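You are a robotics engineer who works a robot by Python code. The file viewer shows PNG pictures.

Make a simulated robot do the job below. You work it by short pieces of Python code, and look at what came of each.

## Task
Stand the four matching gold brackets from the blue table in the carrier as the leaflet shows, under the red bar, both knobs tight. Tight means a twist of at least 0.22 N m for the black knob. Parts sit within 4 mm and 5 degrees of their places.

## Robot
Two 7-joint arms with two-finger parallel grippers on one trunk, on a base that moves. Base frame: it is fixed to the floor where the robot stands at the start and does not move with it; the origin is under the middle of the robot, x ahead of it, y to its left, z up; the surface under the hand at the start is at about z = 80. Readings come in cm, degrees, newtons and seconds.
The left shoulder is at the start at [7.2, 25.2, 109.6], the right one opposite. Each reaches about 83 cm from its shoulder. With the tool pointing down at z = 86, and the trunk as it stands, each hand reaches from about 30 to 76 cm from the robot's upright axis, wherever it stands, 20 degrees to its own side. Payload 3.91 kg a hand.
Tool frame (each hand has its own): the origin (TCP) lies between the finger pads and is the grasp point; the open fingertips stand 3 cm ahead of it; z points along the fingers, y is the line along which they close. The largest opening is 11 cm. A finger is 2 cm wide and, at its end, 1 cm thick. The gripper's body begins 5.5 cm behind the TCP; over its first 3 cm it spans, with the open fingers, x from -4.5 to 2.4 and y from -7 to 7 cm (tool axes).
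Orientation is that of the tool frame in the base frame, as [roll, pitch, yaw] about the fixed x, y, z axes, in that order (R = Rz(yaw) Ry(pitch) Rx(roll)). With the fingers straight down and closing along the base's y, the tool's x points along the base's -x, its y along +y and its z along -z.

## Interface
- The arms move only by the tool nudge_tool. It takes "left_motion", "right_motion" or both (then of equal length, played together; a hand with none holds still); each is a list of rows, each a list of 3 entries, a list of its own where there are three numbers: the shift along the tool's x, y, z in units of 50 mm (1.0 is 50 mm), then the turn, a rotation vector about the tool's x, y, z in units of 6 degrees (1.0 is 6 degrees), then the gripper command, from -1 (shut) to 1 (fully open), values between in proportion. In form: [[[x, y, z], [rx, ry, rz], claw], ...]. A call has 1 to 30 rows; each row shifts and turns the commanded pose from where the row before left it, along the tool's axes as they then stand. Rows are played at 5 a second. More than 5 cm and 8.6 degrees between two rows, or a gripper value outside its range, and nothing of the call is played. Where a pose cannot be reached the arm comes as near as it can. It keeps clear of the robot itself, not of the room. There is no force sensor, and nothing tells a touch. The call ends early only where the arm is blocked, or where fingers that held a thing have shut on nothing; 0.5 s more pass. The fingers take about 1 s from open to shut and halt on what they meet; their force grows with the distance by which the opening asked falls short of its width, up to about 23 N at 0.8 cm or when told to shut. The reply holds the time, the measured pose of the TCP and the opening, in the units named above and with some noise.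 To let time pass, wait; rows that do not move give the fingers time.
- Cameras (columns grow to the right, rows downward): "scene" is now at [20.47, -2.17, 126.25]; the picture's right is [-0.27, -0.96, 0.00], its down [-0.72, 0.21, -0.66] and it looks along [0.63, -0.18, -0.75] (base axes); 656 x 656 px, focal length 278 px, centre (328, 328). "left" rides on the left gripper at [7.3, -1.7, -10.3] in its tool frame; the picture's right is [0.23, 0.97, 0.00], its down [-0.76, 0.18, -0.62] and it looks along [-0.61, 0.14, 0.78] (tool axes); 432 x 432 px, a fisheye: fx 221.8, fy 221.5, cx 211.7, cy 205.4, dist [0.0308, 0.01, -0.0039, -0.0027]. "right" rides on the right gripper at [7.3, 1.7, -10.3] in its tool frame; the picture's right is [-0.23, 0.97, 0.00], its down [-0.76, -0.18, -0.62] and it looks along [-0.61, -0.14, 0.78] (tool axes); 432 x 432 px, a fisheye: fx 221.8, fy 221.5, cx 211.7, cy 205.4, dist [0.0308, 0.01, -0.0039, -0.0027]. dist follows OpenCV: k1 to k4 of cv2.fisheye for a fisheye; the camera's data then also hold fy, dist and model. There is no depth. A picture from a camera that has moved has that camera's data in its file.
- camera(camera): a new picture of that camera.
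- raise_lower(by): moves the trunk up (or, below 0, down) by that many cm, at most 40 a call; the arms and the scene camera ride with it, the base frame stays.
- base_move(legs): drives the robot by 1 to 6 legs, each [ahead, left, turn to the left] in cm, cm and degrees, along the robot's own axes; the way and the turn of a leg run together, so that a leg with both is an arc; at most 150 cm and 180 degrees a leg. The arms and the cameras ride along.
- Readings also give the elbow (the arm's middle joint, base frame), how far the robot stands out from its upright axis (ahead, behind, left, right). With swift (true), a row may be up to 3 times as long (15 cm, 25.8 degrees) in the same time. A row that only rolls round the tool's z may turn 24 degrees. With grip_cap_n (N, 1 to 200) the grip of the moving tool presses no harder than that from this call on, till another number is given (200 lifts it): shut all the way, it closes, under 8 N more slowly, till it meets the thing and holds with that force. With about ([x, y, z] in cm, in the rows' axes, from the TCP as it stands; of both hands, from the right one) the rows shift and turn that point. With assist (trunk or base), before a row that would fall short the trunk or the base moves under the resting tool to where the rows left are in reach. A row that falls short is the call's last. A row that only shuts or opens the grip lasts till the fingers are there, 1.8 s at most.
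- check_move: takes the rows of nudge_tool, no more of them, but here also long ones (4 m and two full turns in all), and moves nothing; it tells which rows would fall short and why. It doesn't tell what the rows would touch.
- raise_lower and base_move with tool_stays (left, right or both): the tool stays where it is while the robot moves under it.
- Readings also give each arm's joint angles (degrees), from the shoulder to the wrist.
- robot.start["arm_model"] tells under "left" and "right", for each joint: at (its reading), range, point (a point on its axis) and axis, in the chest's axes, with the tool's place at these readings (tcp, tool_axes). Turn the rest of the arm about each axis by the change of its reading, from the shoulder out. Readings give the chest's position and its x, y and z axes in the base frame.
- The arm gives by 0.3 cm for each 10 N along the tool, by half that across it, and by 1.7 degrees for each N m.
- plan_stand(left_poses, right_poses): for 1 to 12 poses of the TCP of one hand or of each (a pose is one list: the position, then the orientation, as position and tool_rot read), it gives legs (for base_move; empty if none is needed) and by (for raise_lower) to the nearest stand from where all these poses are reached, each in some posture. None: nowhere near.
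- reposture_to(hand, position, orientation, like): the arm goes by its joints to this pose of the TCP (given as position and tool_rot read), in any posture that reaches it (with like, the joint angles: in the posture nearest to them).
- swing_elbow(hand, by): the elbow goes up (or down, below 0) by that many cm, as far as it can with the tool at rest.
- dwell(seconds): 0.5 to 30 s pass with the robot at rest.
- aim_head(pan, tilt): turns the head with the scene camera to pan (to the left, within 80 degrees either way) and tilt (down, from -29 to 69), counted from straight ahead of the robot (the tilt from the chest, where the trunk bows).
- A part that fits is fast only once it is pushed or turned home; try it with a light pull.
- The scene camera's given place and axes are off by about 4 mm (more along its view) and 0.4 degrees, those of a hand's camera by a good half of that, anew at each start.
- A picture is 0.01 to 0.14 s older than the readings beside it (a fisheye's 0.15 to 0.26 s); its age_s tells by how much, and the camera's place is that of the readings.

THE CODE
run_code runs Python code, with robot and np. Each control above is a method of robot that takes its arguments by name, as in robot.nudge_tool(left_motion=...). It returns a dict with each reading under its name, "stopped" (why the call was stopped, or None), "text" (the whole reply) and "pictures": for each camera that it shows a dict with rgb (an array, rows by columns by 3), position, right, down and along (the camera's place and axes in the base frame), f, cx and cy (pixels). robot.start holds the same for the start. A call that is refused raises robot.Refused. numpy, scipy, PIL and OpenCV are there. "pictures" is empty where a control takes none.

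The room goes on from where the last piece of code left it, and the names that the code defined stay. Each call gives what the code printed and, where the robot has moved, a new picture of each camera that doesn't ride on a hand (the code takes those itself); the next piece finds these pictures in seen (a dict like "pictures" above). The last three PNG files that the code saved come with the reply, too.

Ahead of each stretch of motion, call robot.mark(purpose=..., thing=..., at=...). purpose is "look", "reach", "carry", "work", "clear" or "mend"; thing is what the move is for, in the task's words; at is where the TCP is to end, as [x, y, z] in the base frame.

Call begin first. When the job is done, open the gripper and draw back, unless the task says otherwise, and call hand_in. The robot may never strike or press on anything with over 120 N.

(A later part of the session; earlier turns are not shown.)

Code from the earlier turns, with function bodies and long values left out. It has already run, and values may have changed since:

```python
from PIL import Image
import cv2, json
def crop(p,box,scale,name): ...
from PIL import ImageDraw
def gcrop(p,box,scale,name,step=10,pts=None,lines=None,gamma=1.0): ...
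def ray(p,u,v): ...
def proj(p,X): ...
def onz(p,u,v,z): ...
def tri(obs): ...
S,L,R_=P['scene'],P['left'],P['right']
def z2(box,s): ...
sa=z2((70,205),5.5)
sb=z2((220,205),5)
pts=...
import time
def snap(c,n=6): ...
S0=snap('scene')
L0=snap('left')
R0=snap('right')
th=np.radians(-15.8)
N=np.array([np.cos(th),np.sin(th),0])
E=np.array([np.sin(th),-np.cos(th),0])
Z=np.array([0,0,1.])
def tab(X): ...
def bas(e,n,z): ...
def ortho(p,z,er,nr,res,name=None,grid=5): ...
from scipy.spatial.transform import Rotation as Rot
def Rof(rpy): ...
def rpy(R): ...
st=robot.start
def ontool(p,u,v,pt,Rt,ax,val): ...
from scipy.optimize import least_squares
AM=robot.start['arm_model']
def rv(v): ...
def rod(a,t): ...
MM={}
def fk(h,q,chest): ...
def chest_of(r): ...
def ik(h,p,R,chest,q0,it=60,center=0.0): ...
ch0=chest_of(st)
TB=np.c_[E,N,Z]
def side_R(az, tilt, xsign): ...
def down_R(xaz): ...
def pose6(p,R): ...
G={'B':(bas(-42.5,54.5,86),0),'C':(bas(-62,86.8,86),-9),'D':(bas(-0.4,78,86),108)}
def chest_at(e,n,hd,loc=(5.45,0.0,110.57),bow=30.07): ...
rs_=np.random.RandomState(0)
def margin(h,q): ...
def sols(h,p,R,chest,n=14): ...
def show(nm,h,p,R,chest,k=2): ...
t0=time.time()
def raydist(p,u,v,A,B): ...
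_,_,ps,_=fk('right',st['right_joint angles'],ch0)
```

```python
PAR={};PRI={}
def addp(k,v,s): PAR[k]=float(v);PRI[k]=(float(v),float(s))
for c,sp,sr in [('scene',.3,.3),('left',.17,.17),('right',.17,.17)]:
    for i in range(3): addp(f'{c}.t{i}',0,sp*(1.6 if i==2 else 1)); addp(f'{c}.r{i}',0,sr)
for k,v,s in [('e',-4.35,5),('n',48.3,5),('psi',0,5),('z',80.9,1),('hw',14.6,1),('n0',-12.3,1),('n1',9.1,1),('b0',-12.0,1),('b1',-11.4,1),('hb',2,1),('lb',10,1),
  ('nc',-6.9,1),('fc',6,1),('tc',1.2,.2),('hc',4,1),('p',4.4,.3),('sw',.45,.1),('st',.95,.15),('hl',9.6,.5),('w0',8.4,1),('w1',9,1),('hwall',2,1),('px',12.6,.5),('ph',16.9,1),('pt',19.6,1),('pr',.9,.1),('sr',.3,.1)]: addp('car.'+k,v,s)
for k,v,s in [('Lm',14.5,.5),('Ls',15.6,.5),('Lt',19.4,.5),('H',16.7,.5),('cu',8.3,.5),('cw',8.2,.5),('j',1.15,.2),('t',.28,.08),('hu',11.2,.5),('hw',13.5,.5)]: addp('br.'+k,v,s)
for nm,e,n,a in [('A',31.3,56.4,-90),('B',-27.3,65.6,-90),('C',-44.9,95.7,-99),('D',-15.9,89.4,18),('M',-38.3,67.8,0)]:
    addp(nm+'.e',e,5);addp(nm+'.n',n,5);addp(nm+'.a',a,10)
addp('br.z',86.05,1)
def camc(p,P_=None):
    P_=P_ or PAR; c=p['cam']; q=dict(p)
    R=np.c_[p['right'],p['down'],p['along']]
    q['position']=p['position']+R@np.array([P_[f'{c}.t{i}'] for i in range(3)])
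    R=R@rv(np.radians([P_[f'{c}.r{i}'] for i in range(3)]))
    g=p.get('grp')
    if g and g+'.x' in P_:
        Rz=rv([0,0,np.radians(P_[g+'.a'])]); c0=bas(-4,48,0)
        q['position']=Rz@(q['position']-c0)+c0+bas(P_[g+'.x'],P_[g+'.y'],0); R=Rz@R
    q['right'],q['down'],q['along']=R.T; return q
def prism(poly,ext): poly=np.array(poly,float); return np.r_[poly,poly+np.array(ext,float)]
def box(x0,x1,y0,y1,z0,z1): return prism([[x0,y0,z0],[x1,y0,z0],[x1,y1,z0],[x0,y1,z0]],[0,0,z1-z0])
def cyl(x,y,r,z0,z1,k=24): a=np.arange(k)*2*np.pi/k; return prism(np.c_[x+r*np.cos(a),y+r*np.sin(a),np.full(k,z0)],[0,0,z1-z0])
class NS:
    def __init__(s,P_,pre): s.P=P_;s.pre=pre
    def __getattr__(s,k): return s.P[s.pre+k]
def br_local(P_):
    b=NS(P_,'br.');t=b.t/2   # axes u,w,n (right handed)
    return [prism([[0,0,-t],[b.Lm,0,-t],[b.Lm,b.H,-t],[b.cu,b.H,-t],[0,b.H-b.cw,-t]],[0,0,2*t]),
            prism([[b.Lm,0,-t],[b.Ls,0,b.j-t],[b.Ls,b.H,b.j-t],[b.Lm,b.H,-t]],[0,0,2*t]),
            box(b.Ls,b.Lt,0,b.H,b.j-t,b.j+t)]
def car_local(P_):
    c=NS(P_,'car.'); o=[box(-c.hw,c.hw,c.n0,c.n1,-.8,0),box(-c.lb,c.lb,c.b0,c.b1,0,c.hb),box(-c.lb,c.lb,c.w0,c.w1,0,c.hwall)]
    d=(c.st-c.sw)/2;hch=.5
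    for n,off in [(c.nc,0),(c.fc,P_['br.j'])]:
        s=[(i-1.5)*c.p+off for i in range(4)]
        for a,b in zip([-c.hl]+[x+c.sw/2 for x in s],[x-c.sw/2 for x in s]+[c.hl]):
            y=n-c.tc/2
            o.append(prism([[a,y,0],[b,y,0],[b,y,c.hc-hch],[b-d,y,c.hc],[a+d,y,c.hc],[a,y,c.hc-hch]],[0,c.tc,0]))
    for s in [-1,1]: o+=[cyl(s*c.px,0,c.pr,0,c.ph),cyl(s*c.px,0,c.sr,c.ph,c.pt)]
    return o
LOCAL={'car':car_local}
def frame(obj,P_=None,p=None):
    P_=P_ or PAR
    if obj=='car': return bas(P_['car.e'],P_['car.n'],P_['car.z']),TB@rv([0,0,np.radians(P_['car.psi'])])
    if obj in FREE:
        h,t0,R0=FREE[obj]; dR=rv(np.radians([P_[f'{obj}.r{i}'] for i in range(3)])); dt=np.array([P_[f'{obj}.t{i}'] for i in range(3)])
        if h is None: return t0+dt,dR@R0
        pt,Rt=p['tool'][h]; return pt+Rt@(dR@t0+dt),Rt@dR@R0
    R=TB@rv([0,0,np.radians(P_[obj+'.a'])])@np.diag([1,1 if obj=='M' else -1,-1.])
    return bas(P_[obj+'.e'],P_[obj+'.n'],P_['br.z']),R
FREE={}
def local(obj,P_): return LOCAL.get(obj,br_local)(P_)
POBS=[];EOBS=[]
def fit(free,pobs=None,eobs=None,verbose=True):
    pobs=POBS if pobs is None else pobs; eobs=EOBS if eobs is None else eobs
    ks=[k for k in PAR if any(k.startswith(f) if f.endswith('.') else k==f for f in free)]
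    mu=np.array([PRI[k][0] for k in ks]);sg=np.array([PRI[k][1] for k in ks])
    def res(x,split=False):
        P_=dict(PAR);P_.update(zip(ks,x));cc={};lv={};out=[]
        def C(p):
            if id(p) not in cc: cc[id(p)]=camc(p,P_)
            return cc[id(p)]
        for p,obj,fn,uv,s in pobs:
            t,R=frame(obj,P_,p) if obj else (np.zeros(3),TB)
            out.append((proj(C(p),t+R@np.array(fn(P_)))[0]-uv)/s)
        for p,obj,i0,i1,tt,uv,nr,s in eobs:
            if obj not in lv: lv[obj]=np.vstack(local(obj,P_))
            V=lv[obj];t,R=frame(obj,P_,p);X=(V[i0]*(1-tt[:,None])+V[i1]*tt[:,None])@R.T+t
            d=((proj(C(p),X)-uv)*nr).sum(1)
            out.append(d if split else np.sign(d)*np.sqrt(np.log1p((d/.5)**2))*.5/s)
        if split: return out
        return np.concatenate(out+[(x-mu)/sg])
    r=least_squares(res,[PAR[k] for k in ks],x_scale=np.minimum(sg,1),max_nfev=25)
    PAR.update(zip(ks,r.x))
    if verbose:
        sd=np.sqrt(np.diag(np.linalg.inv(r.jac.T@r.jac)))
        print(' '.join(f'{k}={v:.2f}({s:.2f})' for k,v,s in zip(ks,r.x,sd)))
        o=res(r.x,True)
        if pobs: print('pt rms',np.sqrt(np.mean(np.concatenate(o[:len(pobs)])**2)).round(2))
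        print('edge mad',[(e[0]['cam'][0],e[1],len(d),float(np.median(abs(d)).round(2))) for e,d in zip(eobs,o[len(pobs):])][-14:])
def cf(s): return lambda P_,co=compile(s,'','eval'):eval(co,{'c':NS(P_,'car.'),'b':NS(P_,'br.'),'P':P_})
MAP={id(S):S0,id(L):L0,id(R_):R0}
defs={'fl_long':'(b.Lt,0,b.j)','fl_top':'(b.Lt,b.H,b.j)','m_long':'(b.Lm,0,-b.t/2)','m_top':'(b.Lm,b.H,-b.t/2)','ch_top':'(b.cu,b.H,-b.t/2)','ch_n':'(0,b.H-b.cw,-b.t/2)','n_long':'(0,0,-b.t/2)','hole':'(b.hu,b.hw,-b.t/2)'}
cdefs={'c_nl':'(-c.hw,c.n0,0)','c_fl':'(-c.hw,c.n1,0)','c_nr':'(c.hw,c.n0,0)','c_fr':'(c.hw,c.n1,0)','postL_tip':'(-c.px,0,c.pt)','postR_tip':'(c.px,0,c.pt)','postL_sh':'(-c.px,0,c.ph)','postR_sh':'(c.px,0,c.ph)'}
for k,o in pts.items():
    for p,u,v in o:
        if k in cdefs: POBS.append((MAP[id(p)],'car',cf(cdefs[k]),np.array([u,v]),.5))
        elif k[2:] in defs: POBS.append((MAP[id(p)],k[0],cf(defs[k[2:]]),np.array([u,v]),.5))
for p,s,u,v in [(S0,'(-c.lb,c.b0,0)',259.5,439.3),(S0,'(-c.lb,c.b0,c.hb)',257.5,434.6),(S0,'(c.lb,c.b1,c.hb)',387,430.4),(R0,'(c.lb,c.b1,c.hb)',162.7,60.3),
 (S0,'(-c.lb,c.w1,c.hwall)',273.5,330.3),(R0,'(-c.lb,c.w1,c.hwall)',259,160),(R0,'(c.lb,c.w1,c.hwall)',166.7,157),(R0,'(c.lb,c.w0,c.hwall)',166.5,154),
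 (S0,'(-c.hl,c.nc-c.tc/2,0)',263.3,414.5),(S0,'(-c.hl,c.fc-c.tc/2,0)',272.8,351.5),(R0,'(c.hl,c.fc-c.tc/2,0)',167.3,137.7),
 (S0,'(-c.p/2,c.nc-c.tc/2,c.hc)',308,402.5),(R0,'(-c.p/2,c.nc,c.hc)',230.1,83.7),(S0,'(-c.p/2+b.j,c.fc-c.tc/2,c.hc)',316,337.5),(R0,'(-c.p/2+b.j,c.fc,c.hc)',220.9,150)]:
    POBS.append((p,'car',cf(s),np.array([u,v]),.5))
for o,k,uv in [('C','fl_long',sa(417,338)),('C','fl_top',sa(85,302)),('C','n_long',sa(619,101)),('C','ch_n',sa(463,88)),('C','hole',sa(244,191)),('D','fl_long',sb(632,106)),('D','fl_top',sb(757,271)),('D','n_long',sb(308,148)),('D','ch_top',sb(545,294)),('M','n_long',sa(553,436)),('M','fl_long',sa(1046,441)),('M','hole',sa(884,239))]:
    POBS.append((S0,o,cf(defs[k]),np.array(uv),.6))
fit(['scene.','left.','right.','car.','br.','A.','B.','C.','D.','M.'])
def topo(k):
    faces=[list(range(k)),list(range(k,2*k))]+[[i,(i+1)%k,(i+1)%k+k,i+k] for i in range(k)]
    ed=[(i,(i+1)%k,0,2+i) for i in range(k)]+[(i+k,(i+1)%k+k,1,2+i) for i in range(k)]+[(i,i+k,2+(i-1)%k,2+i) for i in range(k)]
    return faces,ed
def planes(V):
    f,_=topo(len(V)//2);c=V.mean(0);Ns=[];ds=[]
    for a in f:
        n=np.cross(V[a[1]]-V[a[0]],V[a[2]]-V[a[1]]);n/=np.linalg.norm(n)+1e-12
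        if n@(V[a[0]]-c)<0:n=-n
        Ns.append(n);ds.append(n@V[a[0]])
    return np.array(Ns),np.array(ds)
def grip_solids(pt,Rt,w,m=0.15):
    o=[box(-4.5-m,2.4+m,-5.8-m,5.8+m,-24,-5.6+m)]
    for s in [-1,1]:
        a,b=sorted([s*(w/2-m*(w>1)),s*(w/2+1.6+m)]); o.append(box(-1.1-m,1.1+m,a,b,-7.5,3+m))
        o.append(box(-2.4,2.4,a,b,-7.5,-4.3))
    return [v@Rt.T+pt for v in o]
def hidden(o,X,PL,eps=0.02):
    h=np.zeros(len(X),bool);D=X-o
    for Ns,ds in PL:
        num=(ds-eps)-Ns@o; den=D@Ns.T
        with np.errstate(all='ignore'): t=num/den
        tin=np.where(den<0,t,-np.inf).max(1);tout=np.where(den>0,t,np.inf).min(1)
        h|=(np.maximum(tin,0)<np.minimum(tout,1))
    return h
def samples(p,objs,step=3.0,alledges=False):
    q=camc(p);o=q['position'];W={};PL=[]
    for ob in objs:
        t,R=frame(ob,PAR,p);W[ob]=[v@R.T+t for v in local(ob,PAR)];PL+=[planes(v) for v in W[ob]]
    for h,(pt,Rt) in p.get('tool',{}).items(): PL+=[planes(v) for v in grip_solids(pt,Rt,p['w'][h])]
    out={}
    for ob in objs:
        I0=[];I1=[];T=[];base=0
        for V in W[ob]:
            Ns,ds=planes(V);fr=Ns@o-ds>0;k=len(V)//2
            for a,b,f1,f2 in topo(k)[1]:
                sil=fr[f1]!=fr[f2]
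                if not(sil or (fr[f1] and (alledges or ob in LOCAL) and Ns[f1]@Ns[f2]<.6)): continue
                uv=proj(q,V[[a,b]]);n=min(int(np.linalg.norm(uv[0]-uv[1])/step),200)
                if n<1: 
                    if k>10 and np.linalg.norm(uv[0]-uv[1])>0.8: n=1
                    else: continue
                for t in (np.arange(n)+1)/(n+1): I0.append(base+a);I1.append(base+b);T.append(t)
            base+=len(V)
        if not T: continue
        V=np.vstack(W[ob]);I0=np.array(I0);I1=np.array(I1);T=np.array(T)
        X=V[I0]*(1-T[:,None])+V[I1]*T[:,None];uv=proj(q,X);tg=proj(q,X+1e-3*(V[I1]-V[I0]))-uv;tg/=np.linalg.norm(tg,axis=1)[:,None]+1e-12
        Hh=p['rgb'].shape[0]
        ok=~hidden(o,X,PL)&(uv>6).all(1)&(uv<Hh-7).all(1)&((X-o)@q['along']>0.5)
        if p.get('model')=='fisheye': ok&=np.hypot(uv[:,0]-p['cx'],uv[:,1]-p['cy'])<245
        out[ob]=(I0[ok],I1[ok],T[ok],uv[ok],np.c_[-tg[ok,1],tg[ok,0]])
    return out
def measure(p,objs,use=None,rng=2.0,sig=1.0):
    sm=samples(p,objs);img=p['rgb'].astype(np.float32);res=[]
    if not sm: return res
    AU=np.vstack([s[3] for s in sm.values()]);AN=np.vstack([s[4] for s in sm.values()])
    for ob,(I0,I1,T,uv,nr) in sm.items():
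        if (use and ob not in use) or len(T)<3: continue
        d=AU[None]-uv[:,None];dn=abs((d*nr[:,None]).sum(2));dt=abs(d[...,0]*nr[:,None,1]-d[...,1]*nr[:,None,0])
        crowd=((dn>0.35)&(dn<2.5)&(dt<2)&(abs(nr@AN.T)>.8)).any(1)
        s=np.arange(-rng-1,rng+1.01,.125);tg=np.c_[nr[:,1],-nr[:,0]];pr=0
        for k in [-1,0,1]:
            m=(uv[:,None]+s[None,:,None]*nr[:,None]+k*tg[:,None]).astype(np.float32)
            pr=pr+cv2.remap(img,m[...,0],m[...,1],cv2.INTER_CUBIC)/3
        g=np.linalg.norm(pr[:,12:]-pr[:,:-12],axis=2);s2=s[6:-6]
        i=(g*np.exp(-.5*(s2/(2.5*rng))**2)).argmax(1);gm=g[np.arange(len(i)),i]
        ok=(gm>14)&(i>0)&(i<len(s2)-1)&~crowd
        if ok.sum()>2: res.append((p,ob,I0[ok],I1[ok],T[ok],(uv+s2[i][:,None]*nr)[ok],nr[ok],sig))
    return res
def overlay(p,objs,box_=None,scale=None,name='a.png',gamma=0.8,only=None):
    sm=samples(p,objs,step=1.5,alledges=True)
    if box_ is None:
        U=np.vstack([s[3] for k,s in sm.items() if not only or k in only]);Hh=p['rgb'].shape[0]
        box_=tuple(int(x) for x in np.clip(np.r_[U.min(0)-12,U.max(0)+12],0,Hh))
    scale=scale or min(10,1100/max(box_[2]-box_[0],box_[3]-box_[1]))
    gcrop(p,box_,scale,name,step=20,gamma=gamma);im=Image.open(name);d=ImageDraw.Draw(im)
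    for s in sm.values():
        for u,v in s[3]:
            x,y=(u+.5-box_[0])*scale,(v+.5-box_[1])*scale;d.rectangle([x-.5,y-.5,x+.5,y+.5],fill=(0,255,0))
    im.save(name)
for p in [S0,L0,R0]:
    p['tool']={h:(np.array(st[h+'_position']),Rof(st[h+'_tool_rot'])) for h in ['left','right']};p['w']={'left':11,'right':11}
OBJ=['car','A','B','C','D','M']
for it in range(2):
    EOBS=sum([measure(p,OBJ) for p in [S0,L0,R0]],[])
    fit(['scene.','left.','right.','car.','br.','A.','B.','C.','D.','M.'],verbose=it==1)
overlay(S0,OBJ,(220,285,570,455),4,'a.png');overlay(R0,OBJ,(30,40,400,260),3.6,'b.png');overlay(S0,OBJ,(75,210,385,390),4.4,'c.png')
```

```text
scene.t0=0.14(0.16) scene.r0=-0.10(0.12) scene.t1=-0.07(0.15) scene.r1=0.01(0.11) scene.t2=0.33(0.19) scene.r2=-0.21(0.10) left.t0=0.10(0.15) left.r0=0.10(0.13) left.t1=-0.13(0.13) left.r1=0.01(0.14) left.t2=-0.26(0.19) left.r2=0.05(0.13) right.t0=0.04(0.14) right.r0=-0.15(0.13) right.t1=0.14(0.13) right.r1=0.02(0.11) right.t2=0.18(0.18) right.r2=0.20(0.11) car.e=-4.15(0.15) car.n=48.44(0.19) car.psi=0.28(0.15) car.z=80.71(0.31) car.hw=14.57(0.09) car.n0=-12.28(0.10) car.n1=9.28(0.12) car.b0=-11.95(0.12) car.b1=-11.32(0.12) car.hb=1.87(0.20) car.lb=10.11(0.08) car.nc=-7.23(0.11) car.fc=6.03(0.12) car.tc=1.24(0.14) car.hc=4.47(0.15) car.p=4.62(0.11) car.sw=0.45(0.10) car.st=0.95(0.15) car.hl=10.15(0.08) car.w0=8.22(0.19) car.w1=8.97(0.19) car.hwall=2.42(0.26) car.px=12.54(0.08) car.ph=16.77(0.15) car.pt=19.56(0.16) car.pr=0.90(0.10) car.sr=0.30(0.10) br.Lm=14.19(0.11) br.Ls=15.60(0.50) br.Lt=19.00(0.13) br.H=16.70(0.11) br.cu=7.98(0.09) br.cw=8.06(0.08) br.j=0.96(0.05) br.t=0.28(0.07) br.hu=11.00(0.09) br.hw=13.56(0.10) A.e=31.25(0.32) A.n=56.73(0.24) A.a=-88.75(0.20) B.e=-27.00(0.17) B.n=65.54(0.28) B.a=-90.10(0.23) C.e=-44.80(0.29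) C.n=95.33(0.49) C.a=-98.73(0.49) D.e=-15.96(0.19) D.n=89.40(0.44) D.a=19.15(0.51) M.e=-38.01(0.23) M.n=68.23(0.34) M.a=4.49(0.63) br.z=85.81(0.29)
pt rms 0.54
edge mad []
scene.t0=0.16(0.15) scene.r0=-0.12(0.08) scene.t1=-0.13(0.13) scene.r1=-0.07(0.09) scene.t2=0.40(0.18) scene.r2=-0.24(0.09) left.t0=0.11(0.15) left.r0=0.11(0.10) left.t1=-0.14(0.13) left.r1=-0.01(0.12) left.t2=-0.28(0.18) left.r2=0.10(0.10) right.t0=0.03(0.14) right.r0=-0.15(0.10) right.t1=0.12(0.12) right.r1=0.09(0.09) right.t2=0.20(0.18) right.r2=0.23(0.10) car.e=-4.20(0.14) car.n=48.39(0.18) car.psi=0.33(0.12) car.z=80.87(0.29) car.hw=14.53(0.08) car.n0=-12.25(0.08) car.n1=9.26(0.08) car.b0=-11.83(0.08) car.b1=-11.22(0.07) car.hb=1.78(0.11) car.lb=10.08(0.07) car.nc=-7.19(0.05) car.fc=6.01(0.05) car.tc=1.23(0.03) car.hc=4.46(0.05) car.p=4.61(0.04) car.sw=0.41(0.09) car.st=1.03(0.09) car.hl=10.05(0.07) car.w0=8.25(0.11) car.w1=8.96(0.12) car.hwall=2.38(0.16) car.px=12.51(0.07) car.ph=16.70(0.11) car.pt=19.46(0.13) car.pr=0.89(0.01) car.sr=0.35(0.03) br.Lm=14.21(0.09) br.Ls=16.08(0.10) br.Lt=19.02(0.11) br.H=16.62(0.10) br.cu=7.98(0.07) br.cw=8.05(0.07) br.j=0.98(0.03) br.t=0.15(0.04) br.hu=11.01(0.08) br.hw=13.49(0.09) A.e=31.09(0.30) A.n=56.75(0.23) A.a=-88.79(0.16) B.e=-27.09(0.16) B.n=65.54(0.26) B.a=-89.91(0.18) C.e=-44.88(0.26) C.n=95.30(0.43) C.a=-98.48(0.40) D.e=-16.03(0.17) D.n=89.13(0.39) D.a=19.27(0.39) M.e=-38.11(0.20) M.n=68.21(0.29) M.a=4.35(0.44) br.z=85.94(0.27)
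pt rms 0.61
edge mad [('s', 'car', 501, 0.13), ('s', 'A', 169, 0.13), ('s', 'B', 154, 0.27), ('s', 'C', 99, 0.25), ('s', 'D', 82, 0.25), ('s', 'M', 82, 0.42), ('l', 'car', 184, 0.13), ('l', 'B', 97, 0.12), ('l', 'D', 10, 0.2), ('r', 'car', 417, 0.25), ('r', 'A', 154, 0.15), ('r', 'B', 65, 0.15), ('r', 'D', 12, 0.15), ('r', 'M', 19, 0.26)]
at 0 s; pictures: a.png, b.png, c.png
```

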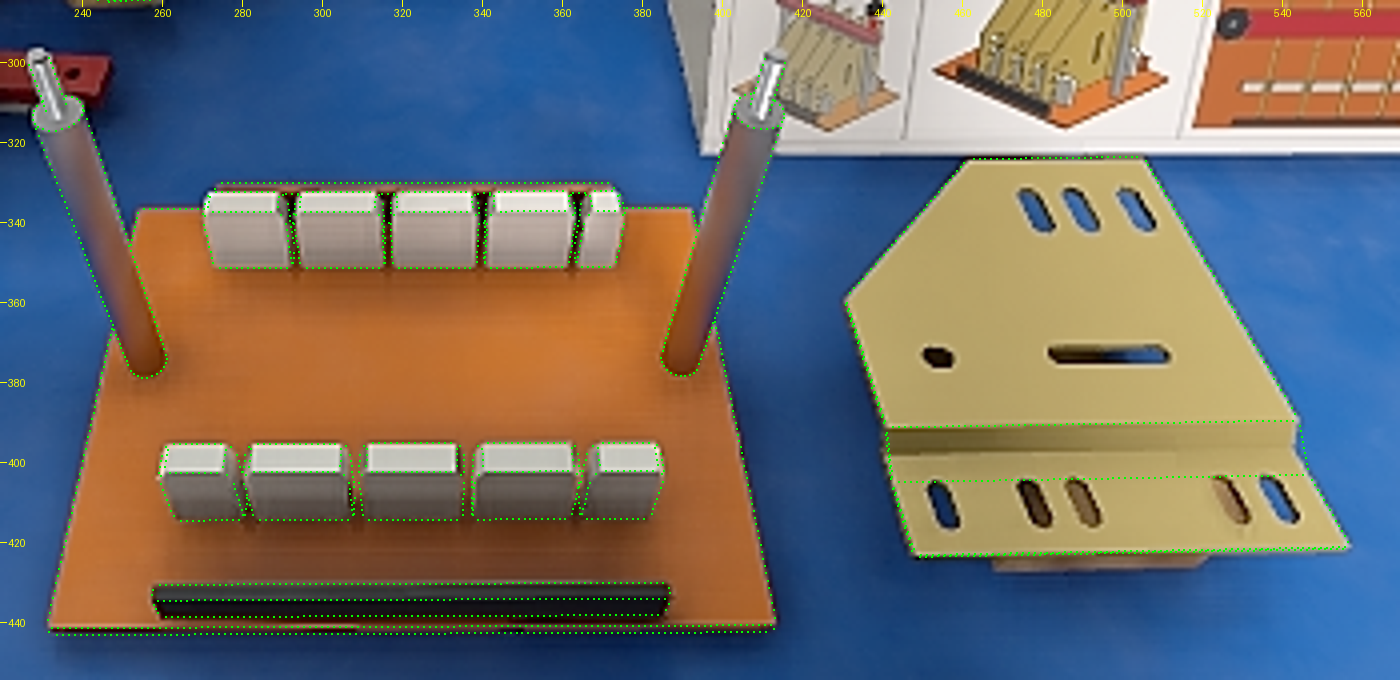

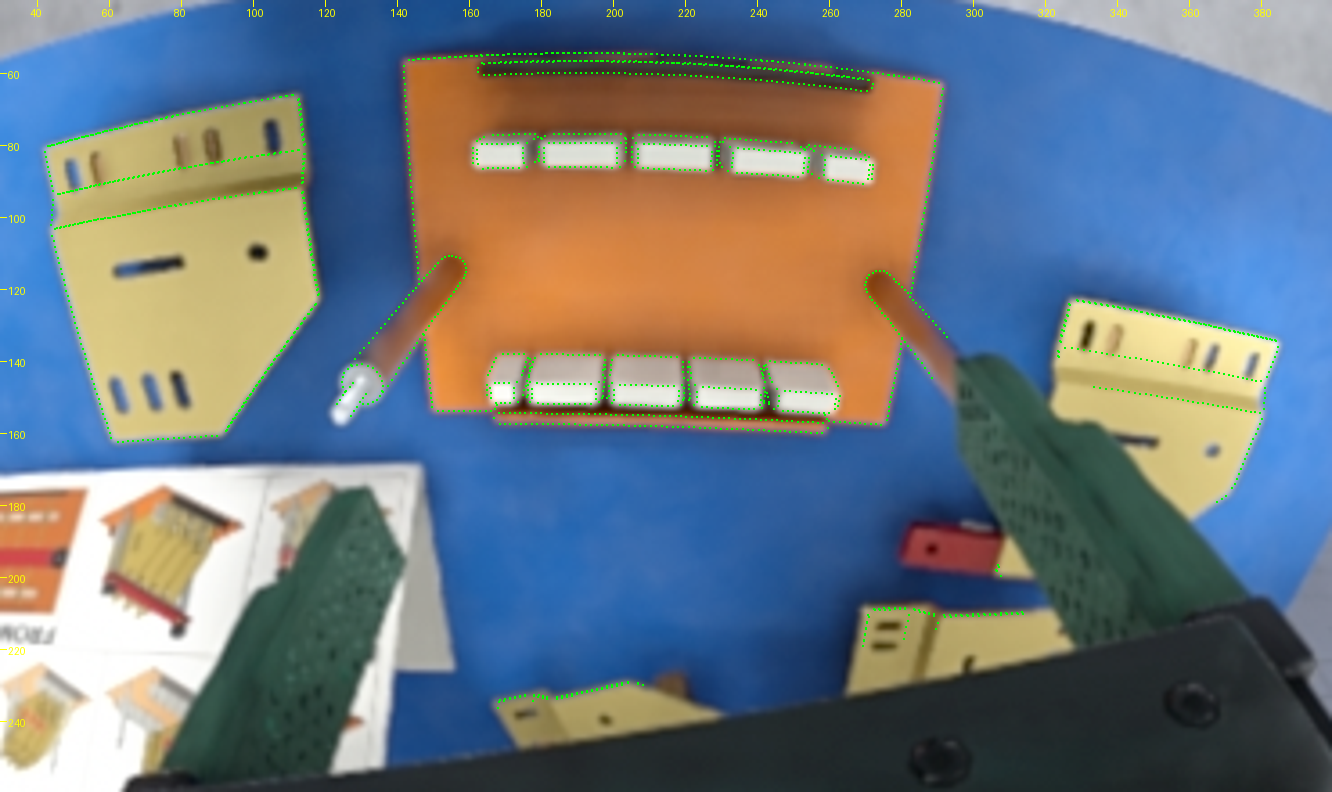

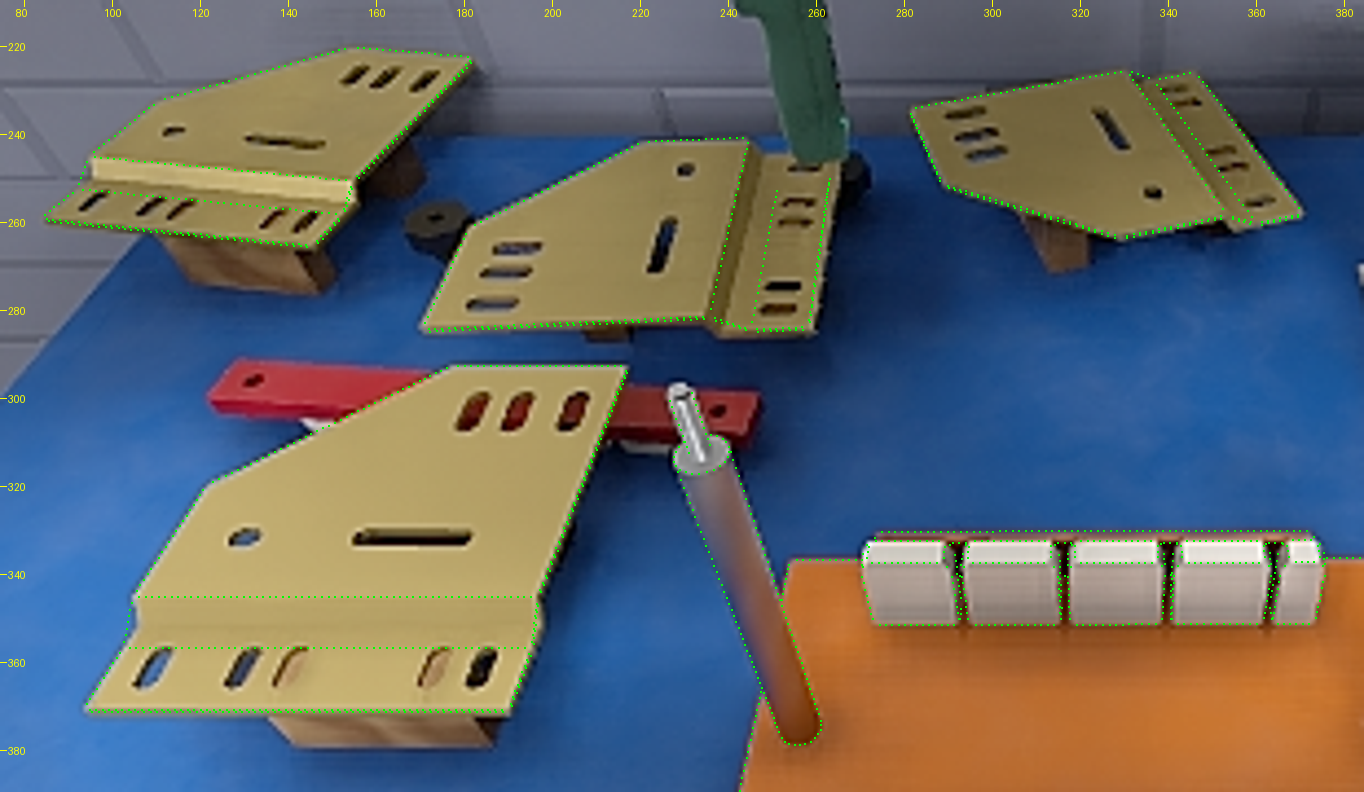

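```python
addp('br.Ls',14.95,.1); addp('br.t',.26,.03)
for it in range(2):
    EOBS=sum([measure(p,OBJ) for p in [S0,L0,R0]],[])
    fit(['scene.','left.','right.','car.','br.','A.','B.','C.','D.','M.'],verbose=False)
print({k:round(v,2) for k,v in PAR.items() if k[:2] in('br','A.','B.','C.','D.','M.')})
def env(objs=('car','A','B','C','D','M')):
    o={}
    for ob in objs:
        t,R=frame(ob); vs=[v@R.T+t for v in local(ob,PAR)]
        if ob=='car':
            c=NS(PAR,'car.')
            vs=vs[:3]+[box(-c.hl,c.hl,n-.6,n+.6,0,c.hc)@R.T+t for n in(c.nc,c.fc)]+[cyl(s*c.px,0,c.pr,0,c.pt,8)@R.T+t for s in(-1,1)]
        o[ob]=vs
    o['leaf']=[prism([[11.5,61.5,80],[11.5,83,80],[11.5,83,106]],[43.5,0,0])@TB.T]
    o['table']=[box(-64.5,56,30.5,96,77,80.05)@TB.T]; o['wall']=[box(-200,200,98,110,0,250)@TB.T]
    out={}
    for k,vs in o.items():
        pp=[]
        if k not in('wall',):
          for V in vs:
            for a,b,_,_ in topo(len(V)//2)[1]: pp.append(np.linspace(V[a],V[b],int(np.linalg.norm(V[a]-V[b])/0.8)+2))
        out[k]=([planes(v) for v in vs],np.vstack(pp) if pp else np.zeros((1,3))+1e3)
    return out
def sdist(X,ob):
    PL,pp=ob
    from scipy.spatial.distance import cdist
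    d=cdist(X,pp).min(1)
    for Ns,ds in PL:
        h=X@Ns.T-ds;i=h.argmax(1);m=h.max(1);F=X-m[:,None]*Ns[i]
        ins=(F@Ns.T-ds).max(1)<1e-6; d=np.where(ins,np.minimum(d,m),d)
    return d
def hand_pts(h,p,R):
    g=[[x,y,z,0] for x in(-4.5,-1,2.4) for y in(-5.7,0,5.7) for z in(-5.6,-8.5,-11.5)]
    s=-1 if h=='left' else 1
    g+=[[7.8,1.8*s,-11,2.5],[6,1*s,-14,2.5],[0,0,-14,4.5]]
    g=np.array(g,float);return g[:,:3]@R.T+p,g[:,3]
def arm_pts(h,q,ch):
    p,R,ps,_=fk(h,q,ch);X,r=hand_pts(h,p,R)
    f=np.array([0,3,6,9,12,15,18,21,24,27,30.9]);fr=[5,5,5,5,5,4.3,3.5,3.5,3.8,4.5,5.2]
    Xf=ps[5]+np.outer(f/30.9,ps[3]-ps[5]);Xu=np.linspace(ps[3],ps[1],7)[1:]
    return np.r_[X,Xf,Xu],np.r_[r,fr,[5.5]*6]
def clear(h,q,ch,EN):
    X,r=arm_pts(h,q,ch);return {k:round(float((sdist(X,o)-r).min()),1) for k,o in EN.items()}
def swivel(h,p,R,ch,q0,stepd=8):
    q,e,_=ik(h,p,R,ch,q0)
    if e>.05: return []
    out=[q]
    for sg in(1,-1):
        qq=q.copy();prev=None
        for i in range(30):
            pc,Rc,ps,axs=fk(h,qq,ch);J=np.r_[np.cross(axs,pc-ps).T/20,axs.T];nv=np.linalg.svd(J)[2][-1]
            if prev is None: nv*=sg*np.sign(nv[2])
            elif nv@prev<0: nv=-nv
            prev=nv;qq=qq+stepd*nv
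            if margin(h,qq)<0: break
            qq,e,_=ik(h,p,R,ch,qq)
            if e>.05: break
            out=out+[qq] if sg>0 else [qq]+out
    return out
def bgrasp(ob,u=10.8,depth=1.0,dev=0,tilt=7,xs=1):
    t,R=frame(ob);return t+R@np.array([u,PAR['br.H']-depth,0]),side_R(PAR[ob+'.a']+90+dev,tilt,xs)
EN=env(('car','A','B','M'))
for h,q0,xs,stands in [('left',[109,2,-114,70,0,-80,20],1,[(0,0,15.8),(0,4,-10),(-6,8,-10),(0,8,0),(-8,8,-20)]),('right',[107,13,-110,87,-15,-68,22],-1,[(0,8,0),(-8,10,0),(-12,12,0),(-10,10,15)])]:
  for stand in stands:
    ch=chest_at(*stand)
    for dev in(0,-15):
        p,R=bgrasp('D',dev=dev,tilt=12,xs=xs);res=[]
        for q in swivel(h,p,R,ch,q0):
            c=clear(h,q,ch,EN);c.pop('table');res.append((min(min(c.values()),margin(h,q)/3),q,c))
        if res:
            b=max(res,key=lambda x:x[0]);print(h,stand,dev,b[1].round(),b[2],'elb',tab(fk(h,b[1],ch)[2][3]).round(),'n ok',sum(r[0]>1 for r in res),len(res))
        else: print(h,stand,dev,'none')
```

```text
{'br.Lm': np.float64(14.25), 'br.Ls': np.float64(14.93), 'br.Lt': np.float64(19.05), 'br.H': np.float64(16.64), 'br.cu': np.float64(8.0), 'br.cw': np.float64(8.06), 'br.j': np.float64(0.97), 'br.t': np.float64(0.22), 'br.hu': np.float64(11.04), 'br.hw': np.float64(13.51), 'A.e': np.float64(31.18), 'A.n': np.float64(56.81), 'A.a': np.float64(-88.8), 'B.e': np.float64(-27.14), 'B.n': np.float64(65.64), 'B.a': np.float64(-89.92), 'C.e': np.float64(-44.99), 'C.n': np.float64(95.51), 'C.a': np.float64(-98.5), 'D.e': np.float64(-16.03), 'D.n': np.float64(89.3), 'D.a': np.float64(19.3), 'M.e': np.float64(-38.23), 'M.n': np.float64(68.38), 'M.a': np.float64(4.22), 'br.z': np.float64(85.85)}
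left (0, 0, 15.8) 0 none
left (0, 0, 15.8) -15 none
left (0, 4, -10) 0 [ 123.   -1. -139.   65.   34.  -77.   40.] {'car': 2.1, 'A': 10.5, 'B': 20.3, 'M': 13.2, 'leaf': 3.6, 'wall': 22.5} elb [-15.  48. 109.] n ok 3 28
left (0, 4, -10) -15 [ 125.    7. -138.   76.   18.  -69.   43.] {'car': 1.4, 'A': 13.3, 'B': 17.0, 'M': 9.7, 'leaf': 6.7, 'wall': 23.8} elb [-20.  49. 110.] n ok 3 28
left (-6, 8, -10) 0 [ 124.  -11. -141.   64.   41.  -81.   42.] {'car': 2.1, 'A': 10.5, 'B': 20.3, 'M': 13.2, 'leaf': 3.6, 'wall': 22.5} elb [-16.  50. 109.] n ok 3 27
left (-6, 8, -10) -15 [ 126.   -3. -140.   76.   26.  -75.   45.] {'car': 1.4, 'A': 13.3, 'B': 17.0, 'M': 9.7, 'leaf': 6.7, 'wall': 23.8} elb [-20.  52. 111.] n ok 10 28
left (0, 8, 0) 0 [ 121.  -14. -137.   61.   34.  -77.   38.] {'car': 1.9, 'A': 10.5, 'B': 20.2, 'M': 13.2, 'leaf': 3.6, 'wall': 22.5} elb [-15.  47. 108.] n ok 2 24
left (0, 8, 0) -15 [ 126.   -8. -141.   73.   23.  -68.   45.] {'car': 1.4, 'A': 13.3, 'B': 17.0, 'M': 9.7, 'leaf': 6.7, 'wall': 23.8} elb [-19.  48. 111.] n ok 2 26
left (-8, 8, -20) 0 [ 126.    1. -140.   75.   40.  -88.   46.] {'car': 2.1, 'A': 10.5, 'B': 20.3, 'M': 13.2, 'leaf': 3.6, 'wall': 22.5} elb [-16.  54. 111.] n ok 13 30
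left (-8, 8, -20) -15 [ 128.    8. -140.   86.   25.  -82.   47.] {'car': 1.4, 'A': 13.3, 'B': 17.0, 'M': 9.7, 'leaf': 6.7, 'wall': 23.8} elb [-20.  56. 112.] n ok 13 30
right (0, 8, 0) 0 [ 129.   -2. -145.   79.   -3.  -51.   57.] {'car': 2.1, 'A': 8.8, 'B': 24.7, 'M': 16.3, 'leaf': -1.4, 'wall': 23.1} elb [ 23.  48. 112.] n ok 0 31
right (0, 8, 0) -15 [ 117.    3. -123.   75.    4.  -64.   31.] {'car': 1.1, 'A': 8.0, 'B': 23.0, 'M': 14.8, 'leaf': 1.1, 'wall': 24.0} elb [ 24.  48. 106.] n ok 3 26
right (-8, 10, 0) 0 [ 132.   10. -147.   91.  -13.  -55.   59.] {'car': 2.1, 'A': 9.2, 'B': 24.7, 'M': 16.3, 'leaf': -1.4, 'wall': 23.1} elb [ 22.  50. 114.] n ok 0 35
right (-8, 10, 0) -15 [ 128.    8. -139.   90.    4.  -66.   47.] {'car': 1.4, 'A': 10.7, 'B': 23.0, 'M': 14.8, 'leaf': 1.1, 'wall': 24.0} elb [ 20.  50. 112.] n ok 9 30
right (-12, 12, 0) 0 [ 131.   20. -144.   98.  -18.  -56.   54.] {'car': 2.1, 'A': 9.1, 'B': 24.7, 'M': 16.3, 'leaf': -1.4, 'wall': 23.1} elb [ 23.  51. 113.] n ok 0 36
right (-12, 12, 0) -15 [ 130.   15. -141.   98.   -0.  -69.   48.] {'car': 1.4, 'A': 11.1, 'B': 23.0, 'M': 14.8, 'leaf': 1.1, 'wall': 24.0} elb [ 20.  52. 113.] n ok 9 32
right (-10, 10, 15) 0 [ 131.   41. -143.  108.  -20.  -61.   46.] {'car': 2.1, 'A': 9.0, 'B': 24.7, 'M': 16.3, 'leaf': -1.4, 'wall': 23.1} elb [ 26.  54. 112.] n ok 0 36
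right (-10, 10, 15) -15 [ 131.   33. -144.  107.   -2.  -76.   47.] {'car': 1.4, 'A': 11.6, 'B': 23.0, 'M': 14.8, 'leaf': 1.1, 'wall': 24.0} elb [ 21.  56. 113.] n ok 13 35
at 0 s; pictures: none, as the robot has not moved
```

```python
CUR=dict(st)
def upd(r,pr_=True):
    for k,v in r.items():
        if k not in('pictures','text'): CUR[k]=v
    if pr_: print(r['text'])
    return r
def mark(purpose,thing,at): robot.mark(purpose=purpose,thing=thing,at=[round(float(x),1) for x in at])
def leg_to(e,n,hd,arc=True):
    x,y,a=CUR['robot x, y, heading']; d=rv([0,0,-np.radians(a)])@(bas(e,n,0)-[x,y,0]); t=np.radians(hd-a)+th
    v=d[:2]
    if arc and abs(t)>1e-4: v=np.linalg.solve(np.array([[np.sin(t),np.cos(t)-1],[1-np.cos(t),np.sin(t)]])/t,v)
    return [float(v[0]),float(v[1]),float(np.degrees(t))]
lg=leg_to(-8,8,-15);print(lg,bas(-8,8,0))
mark('reach','gold bracket',bgrasp('D')[0])
r=upd(robot.base_move(legs=[lg]));print(r['pictures'].keys())
S1a=snap('scene',3)
r=upd(robot.aim_head(pan=20,tilt=52))
```

```text
[8.060275297892264, 8.035742375597222, -30.799999999999997] [9.88 5.52 0.  ]
time: 2.0
left_position: [64.12, 6.59, 110.6]
left_tool_rot: [-180.0, 0.0, 149.3]
left_grip_width: 10.99
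left_joint angles: [-0.5, 134.7, 45.6, 104.5, 127.5, -85.8, 41.8]
left_elbow: [52.36, 35.2, 129.95]
right_position: [41.66, -23.36, 116.36]
right_tool_rot: [179.9, 0.0, 149.1]
right_grip_width: 11.01
right_joint angles: [139.2, 22.7, -67.9, 97.9, -66.3, 115.2, -95.8]
right_elbow: [23.2, -43.72, 121.2]
trunk travel left (down, up): [-36.0, 15.4]
robot x, y, heading: [9.72, 5.6, -30.5]
stands out: [51.4, 30.4, 55.5, 42.6]
chest position: [14.38, 2.97, 110.45]
chest axes: [[0.7441, -0.4423, -0.5006], [0.511, 0.8596, 0.0], [0.4303, -0.2558, 0.8657]]
head pan, tilt: [-16.0, 48.8]
dict_keys([])
time: 3.4
left_position: [64.16, 6.59, 110.64]
left_tool_rot: [-180.0, 0.0, 149.3]
left_grip_width: 10.99
left_joint angles: [-0.5, 134.7, 45.6, 104.5, 127.4, -85.8, 41.8]
left_elbow: [52.6, 35.27, 130.21]
right_position: [41.74, -23.43, 116.19]
right_tool_rot: [179.9, 0.0, 149.1]
right_grip_width: 11.01
right_joint angles: [139.2, 22.7, -67.9, 97.9, -66.3, 115.2, -95.8]
right_elbow: [23.2, -43.72, 121.2]
trunk travel left (down, up): [-36.0, 15.4]
robot x, y, heading: [9.74, 5.6, -30.6]
stands out: [51.4, 30.4, 55.5, 42.6]
chest position: [14.48, 2.94, 110.57]
chest axes: [[0.7437, -0.4426, -0.501], [0.5114, 0.8594, 0.0], [0.4305, -0.2562, 0.8654]]
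head pan, tilt: [20.0, 52.1]
at 3 s; pictures: scene
```

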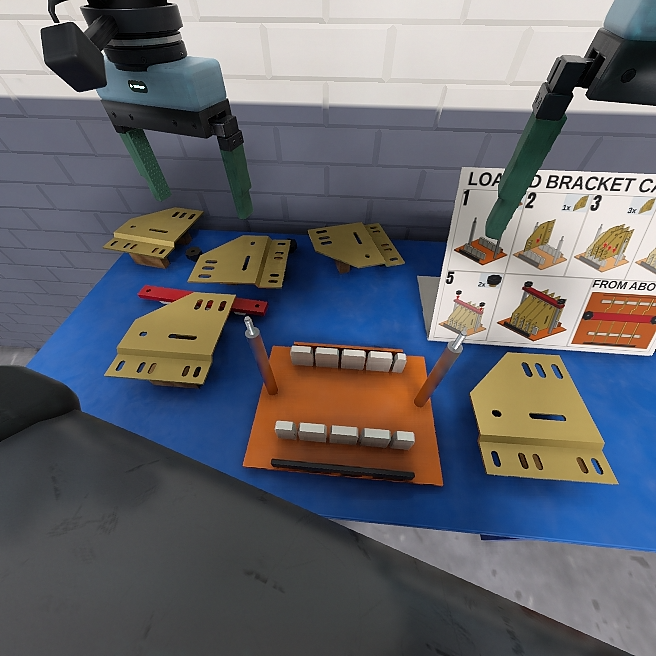

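```python
def orth(M): U,_,V=np.linalg.svd(M);return U@V
def camR(p): return orth(np.c_[p['right'],p['down'],p['along']])
S1=snap('scene');L1=snap('left');R1=snap('right')
for h,pp in [('left',[(L0,st),(L1,CUR)]),('right',[(R0,st),(R1,CUR)])]:
    for p,r in pp:
        Rt=Rof(r[h+'_tool_rot']);print(h,Rt.T@(p['position']-r[h+'_position']),np.round((Rt.T@camR(p)).T.ravel()*100,2))
def tag(p):
    p['tool']={h:(np.array(CUR[h+'_position']),Rof(CUR[h+'_tool_rot'])) for h in ['left','right']};p['w']={h:CUR[h+'_grip_width'] for h in ['left','right']};return p
for p in(S1a,S1,L1,R1): tag(p)
IM=[S0,L0,R0,S1a,S1,L1,R1]
ALL=['scene.','left.','right.','car.','br.','A.','B.','C.','D.','M.']
for it in range(3):
    EOBS=sum([measure(p,OBJ,rng=3 if it==0 else 1.5,use=['car','A','D'] if p is S1a else None) for p in IM],[])
    fit(ALL,verbose=it==2)
overlay(S1,OBJ,(90,200,630,500),2.6,'a.png');overlay(R1,OBJ,name='b.png');overlay(L1,OBJ,name='c.png')
```

```text
left [  7.37  -1.85 -10.38] [ 22.86  97.35   0.01 -76.16  17.89 -62.29 -60.64  14.23  78.23]
left [  7.26  -1.83 -10.44] [ 22.59  97.41   0.08 -76.17  17.72 -62.32 -60.73  14.02  78.2 ]
right [  7.31   1.59 -10.21] [-22.7   97.39  -0.05 -75.96 -17.74 -62.57 -60.94 -14.17  78.01]
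right [  7.34   1.61 -10.38] [-22.7   97.39   0.01 -76.2  -17.75 -62.27 -60.64 -14.14  78.24]
scene.t0=-0.04(0.03) scene.r0=-0.02(0.04) scene.t1=-0.12(0.09) scene.r1=0.03(0.05) scene.t2=0.42(0.10) scene.r2=-0.15(0.06) left.t0=0.39(0.07) left.r0=0.08(0.07) left.t1=-0.11(0.11) left.r1=-0.08(0.06) left.t2=-0.45(0.10) left.r2=-0.12(0.06) right.t0=0.19(0.05) right.r0=-0.35(0.07) right.t1=0.05(0.10) right.r1=-0.04(0.06) right.t2=0.26(0.10) right.r2=0.34(0.06) car.e=-4.32(0.04) car.n=48.38(0.05) car.psi=0.24(0.08) car.z=81.06(0.12) car.hw=14.46(0.02) car.n0=-12.18(0.03) car.n1=9.27(0.04) car.b0=-11.81(0.03) car.b1=-11.16(0.03) car.hb=1.79(0.10) car.lb=10.05(0.03) car.nc=-7.17(0.02) car.fc=6.04(0.02) car.tc=1.24(0.01) car.hc=4.43(0.03) car.p=4.59(0.02) car.sw=0.50(0.04) car.st=1.12(0.04) car.hl=10.01(0.03) car.w0=8.35(0.04) car.w1=9.10(0.04) car.hwall=2.13(0.07) car.px=12.47(0.02) car.ph=16.64(0.04) car.pt=19.35(0.05) car.pr=0.89(0.01) car.sr=0.38(0.01) br.Lm=14.21(0.03) br.Ls=14.88(0.03) br.Lt=19.02(0.03) br.H=16.61(0.03) br.cu=7.96(0.04) br.cw=8.05(0.04) br.j=0.99(0.02) br.t=0.18(0.02) br.hu=11.01(0.05) br.hw=13.49(0.05) A.e=30.97(0.07) A.n=56.72(0.07) A.a=-88.95(0.10) B.e=-27.21(0.08) B.n=65.68(0.08) B.a=-89.89(0.12) C.e=-44.97(0.14) C.n=95.57(0.13) C.a=-98.58(0.26) D.e=-16.04(0.10) D.n=89.34(0.12) D.a=19.28(0.25) M.e=-38.36(0.10) M.n=68.59(0.10) M.a=3.44(0.20) br.z=85.98(0.12)
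pt rms 0.78
edge mad [('s', 'B', 179, 0.15), ('s', 'C', 116, 0.25), ('s', 'D', 104, 0.25), ('s', 'M', 98, 0.14), ('l', 'car', 263, 0.54), ('l', 'B', 267, 0.13), ('l', 'C', 72, 0.13), ('l', 'D', 20, 1.04), ('l', 'M', 141, 0.24), ('r', 'car', 461, 0.22), ('r', 'A', 206, 0.13), ('r', 'B', 30, 0.23), ('r', 'D', 8, 0.11), ('r', 'M', 78, 0.27)]
at 3 s; pictures: a.png, b.png, c.png
```

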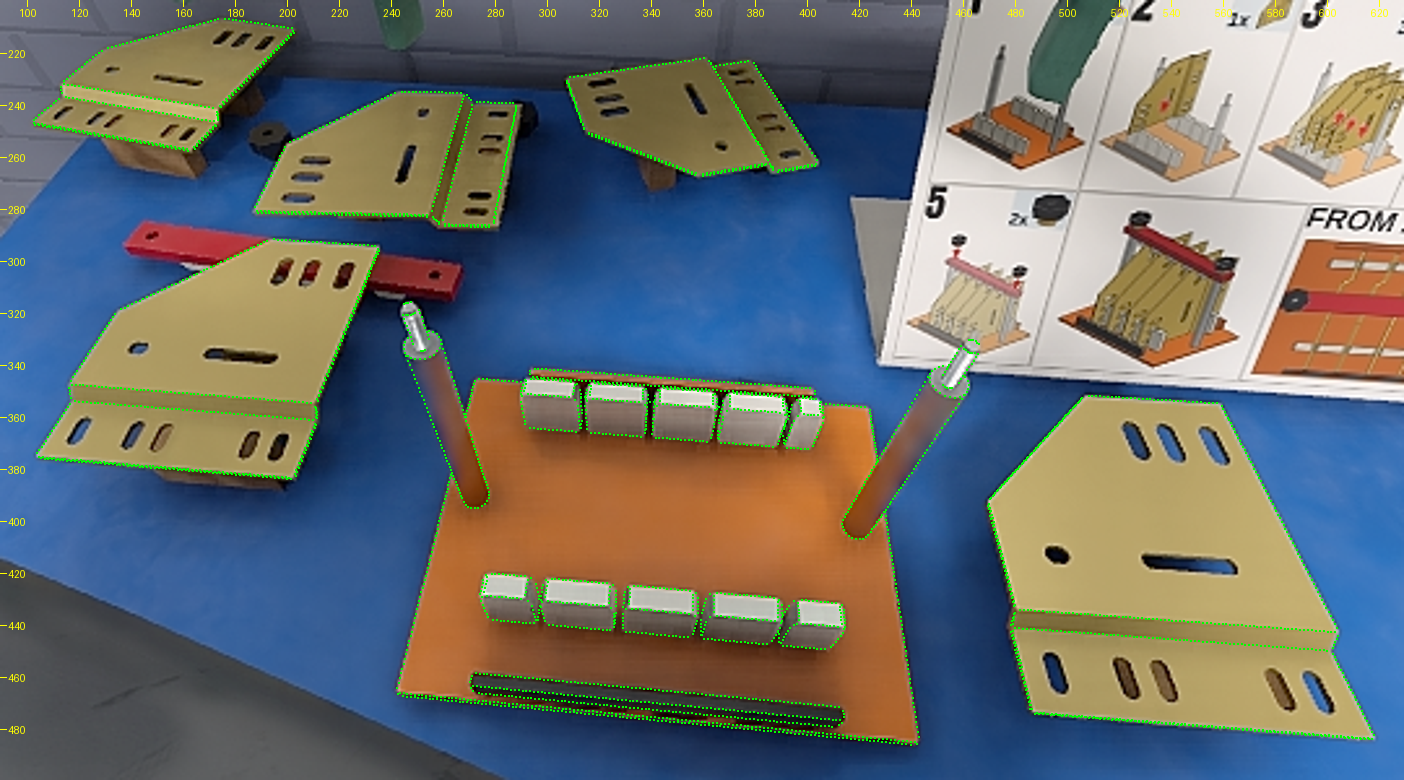

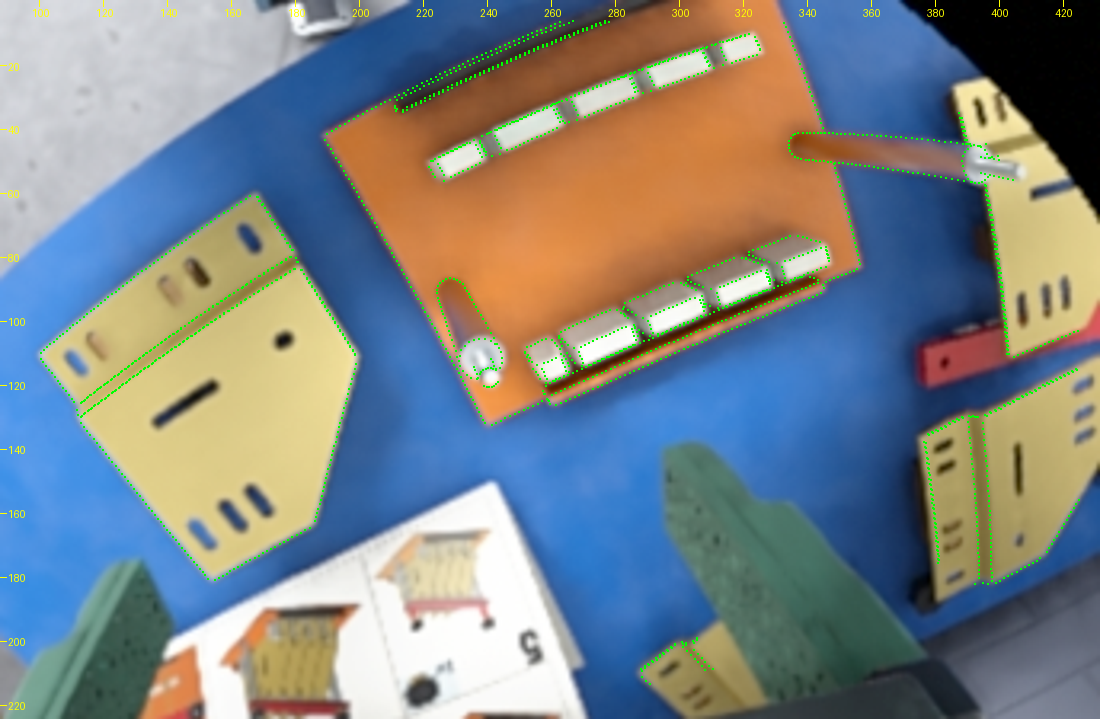

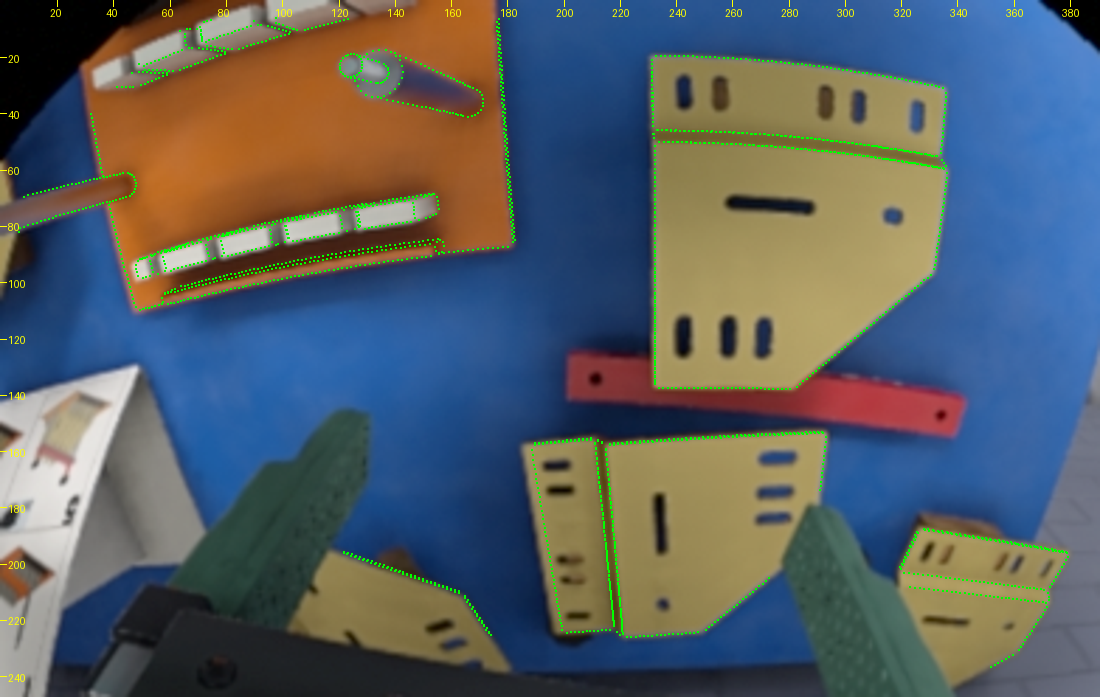

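```python
_camc=camc
for c in['scene','left','right']:
    addp(c+'.cx',-.5 if c=='scene' else -.25,.3 if c=='scene' else .6);addp(c+'.cy',-.5 if c=='scene' else -.25,.3 if c=='scene' else .6);addp(c+'.f',0,.3)
    if c!='scene': addp(c+'.k',0,.4)
def camc(p,P_=None):
    P_=P_ or PAR;q=_camc(p,P_);c=p['cam'];s=1+P_[c+'.f']/100
    q['cx']=p['cx']+P_[c+'.cx'];q['cy']=p['cy']+P_[c+'.cy'];q['f']=p['f']*s
    if c!='scene': q['fy']=p['fy']*s;q['dist']=p['dist']+[P_[c+'.k']/100,0,0,0]
    return q
POBS=[o for o in POBS if o[1]!='M']
ALL=['scene.','left.','right.','car.','br.','A.','B.','C.','D.','g0.']
for p in(S0,L0,R0): p['grp']='g0'
for k in 'xya': addp('g0.'+k,0,.3)
for it in range(3):
    EOBS=sum([measure(p,OBJ,rng=2 if it==0 else 1.5,use=['car','A','D'] if p is S1a else ['car','A','B','C','D']) for p in IM],[])
    fit(ALL,verbose=it==2)
overlay(L1,OBJ,name='c.png')
r=robot.check_move(left_motion=[[[0,0,-.5],[0,0,0],1]]);print(r)
```

```text
scene.t0=-0.10(0.04) scene.r0=0.01(0.05) scene.t1=-0.12(0.10) scene.r1=-0.00(0.07) scene.t2=0.51(0.13) scene.r2=-0.14(0.08) left.t0=0.42(0.10) left.r0=0.05(0.11) left.t1=-0.09(0.12) left.r1=-0.17(0.11) left.t2=-0.45(0.16) left.r2=-0.05(0.09) right.t0=0.16(0.06) right.r0=-0.22(0.10) right.t1=0.03(0.11) right.r1=-0.10(0.11) right.t2=0.32(0.15) right.r2=0.29(0.09) car.e=-4.32(0.06) car.n=48.41(0.10) car.psi=0.19(0.11) car.z=80.93(0.24) car.hw=14.48(0.05) car.n0=-12.18(0.05) car.n1=9.27(0.05) car.b0=-11.82(0.05) car.b1=-11.17(0.05) car.hb=1.81(0.09) car.lb=10.06(0.05) car.nc=-7.17(0.03) car.fc=6.04(0.03) car.tc=1.24(0.02) car.hc=4.45(0.04) car.p=4.60(0.02) car.sw=0.50(0.04) car.st=1.11(0.04) car.hl=10.03(0.04) car.w0=8.34(0.05) car.w1=9.09(0.05) car.hwall=2.14(0.07) car.px=12.48(0.05) car.ph=16.68(0.07) car.pt=19.40(0.08) car.pr=0.89(0.01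) car.sr=0.38(0.01) br.Lm=14.24(0.05) br.Ls=14.91(0.06) br.Lt=19.03(0.07) br.H=16.64(0.06) br.cu=7.98(0.05) br.cw=8.09(0.05) br.j=0.99(0.02) br.t=0.18(0.02) br.hu=11.03(0.06) br.hw=13.51(0.06) A.e=31.04(0.15) A.n=56.76(0.14) A.a=-88.98(0.13) B.e=-27.21(0.12) B.n=65.75(0.17) B.a=-90.01(0.14) C.e=-44.98(0.22) C.n=95.73(0.29) C.a=-98.69(0.28) D.e=-15.98(0.14) D.n=89.45(0.26) D.a=19.26(0.26) br.z=85.84(0.23) scene.cx=-0.68(0.20) scene.cy=-0.41(0.26) scene.f=-0.10(0.14) left.cx=-0.10(0.48) left.cy=0.16(0.44) left.f=0.05(0.19) left.k=0.21(0.17) right.cx=-0.39(0.46) right.cy=-0.46(0.43) right.f=-0.15(0.21) right.k=0.33(0.13) g0.x=-0.02(0.02) g0.y=-0.01(0.03) g0.a=-0.08(0.02)
pt rms 0.69
edge mad [('s', 'D', 85, 0.26), ('s', 'car', 627, 0.13), ('s', 'A', 226, 0.13), ('s', 'B', 179, 0.13), ('s', 'C', 116, 0.25), ('s', 'D', 104, 0.25), ('l', 'car', 265, 0.51), ('l', 'B', 267, 0.14), ('l', 'C', 72, 0.12), ('l', 'D', 20, 0.98), ('r', 'car', 463, 0.24), ('r', 'A', 207, 0.13), ('r', 'B', 29, 0.11), ('r', 'D', 8, 0.13)]
{'stopped': None, 'text': 'every row is in reach', 'every row is in reach': '', 'pictures': {}}
at 3 s; pictures: scene, c.png
```

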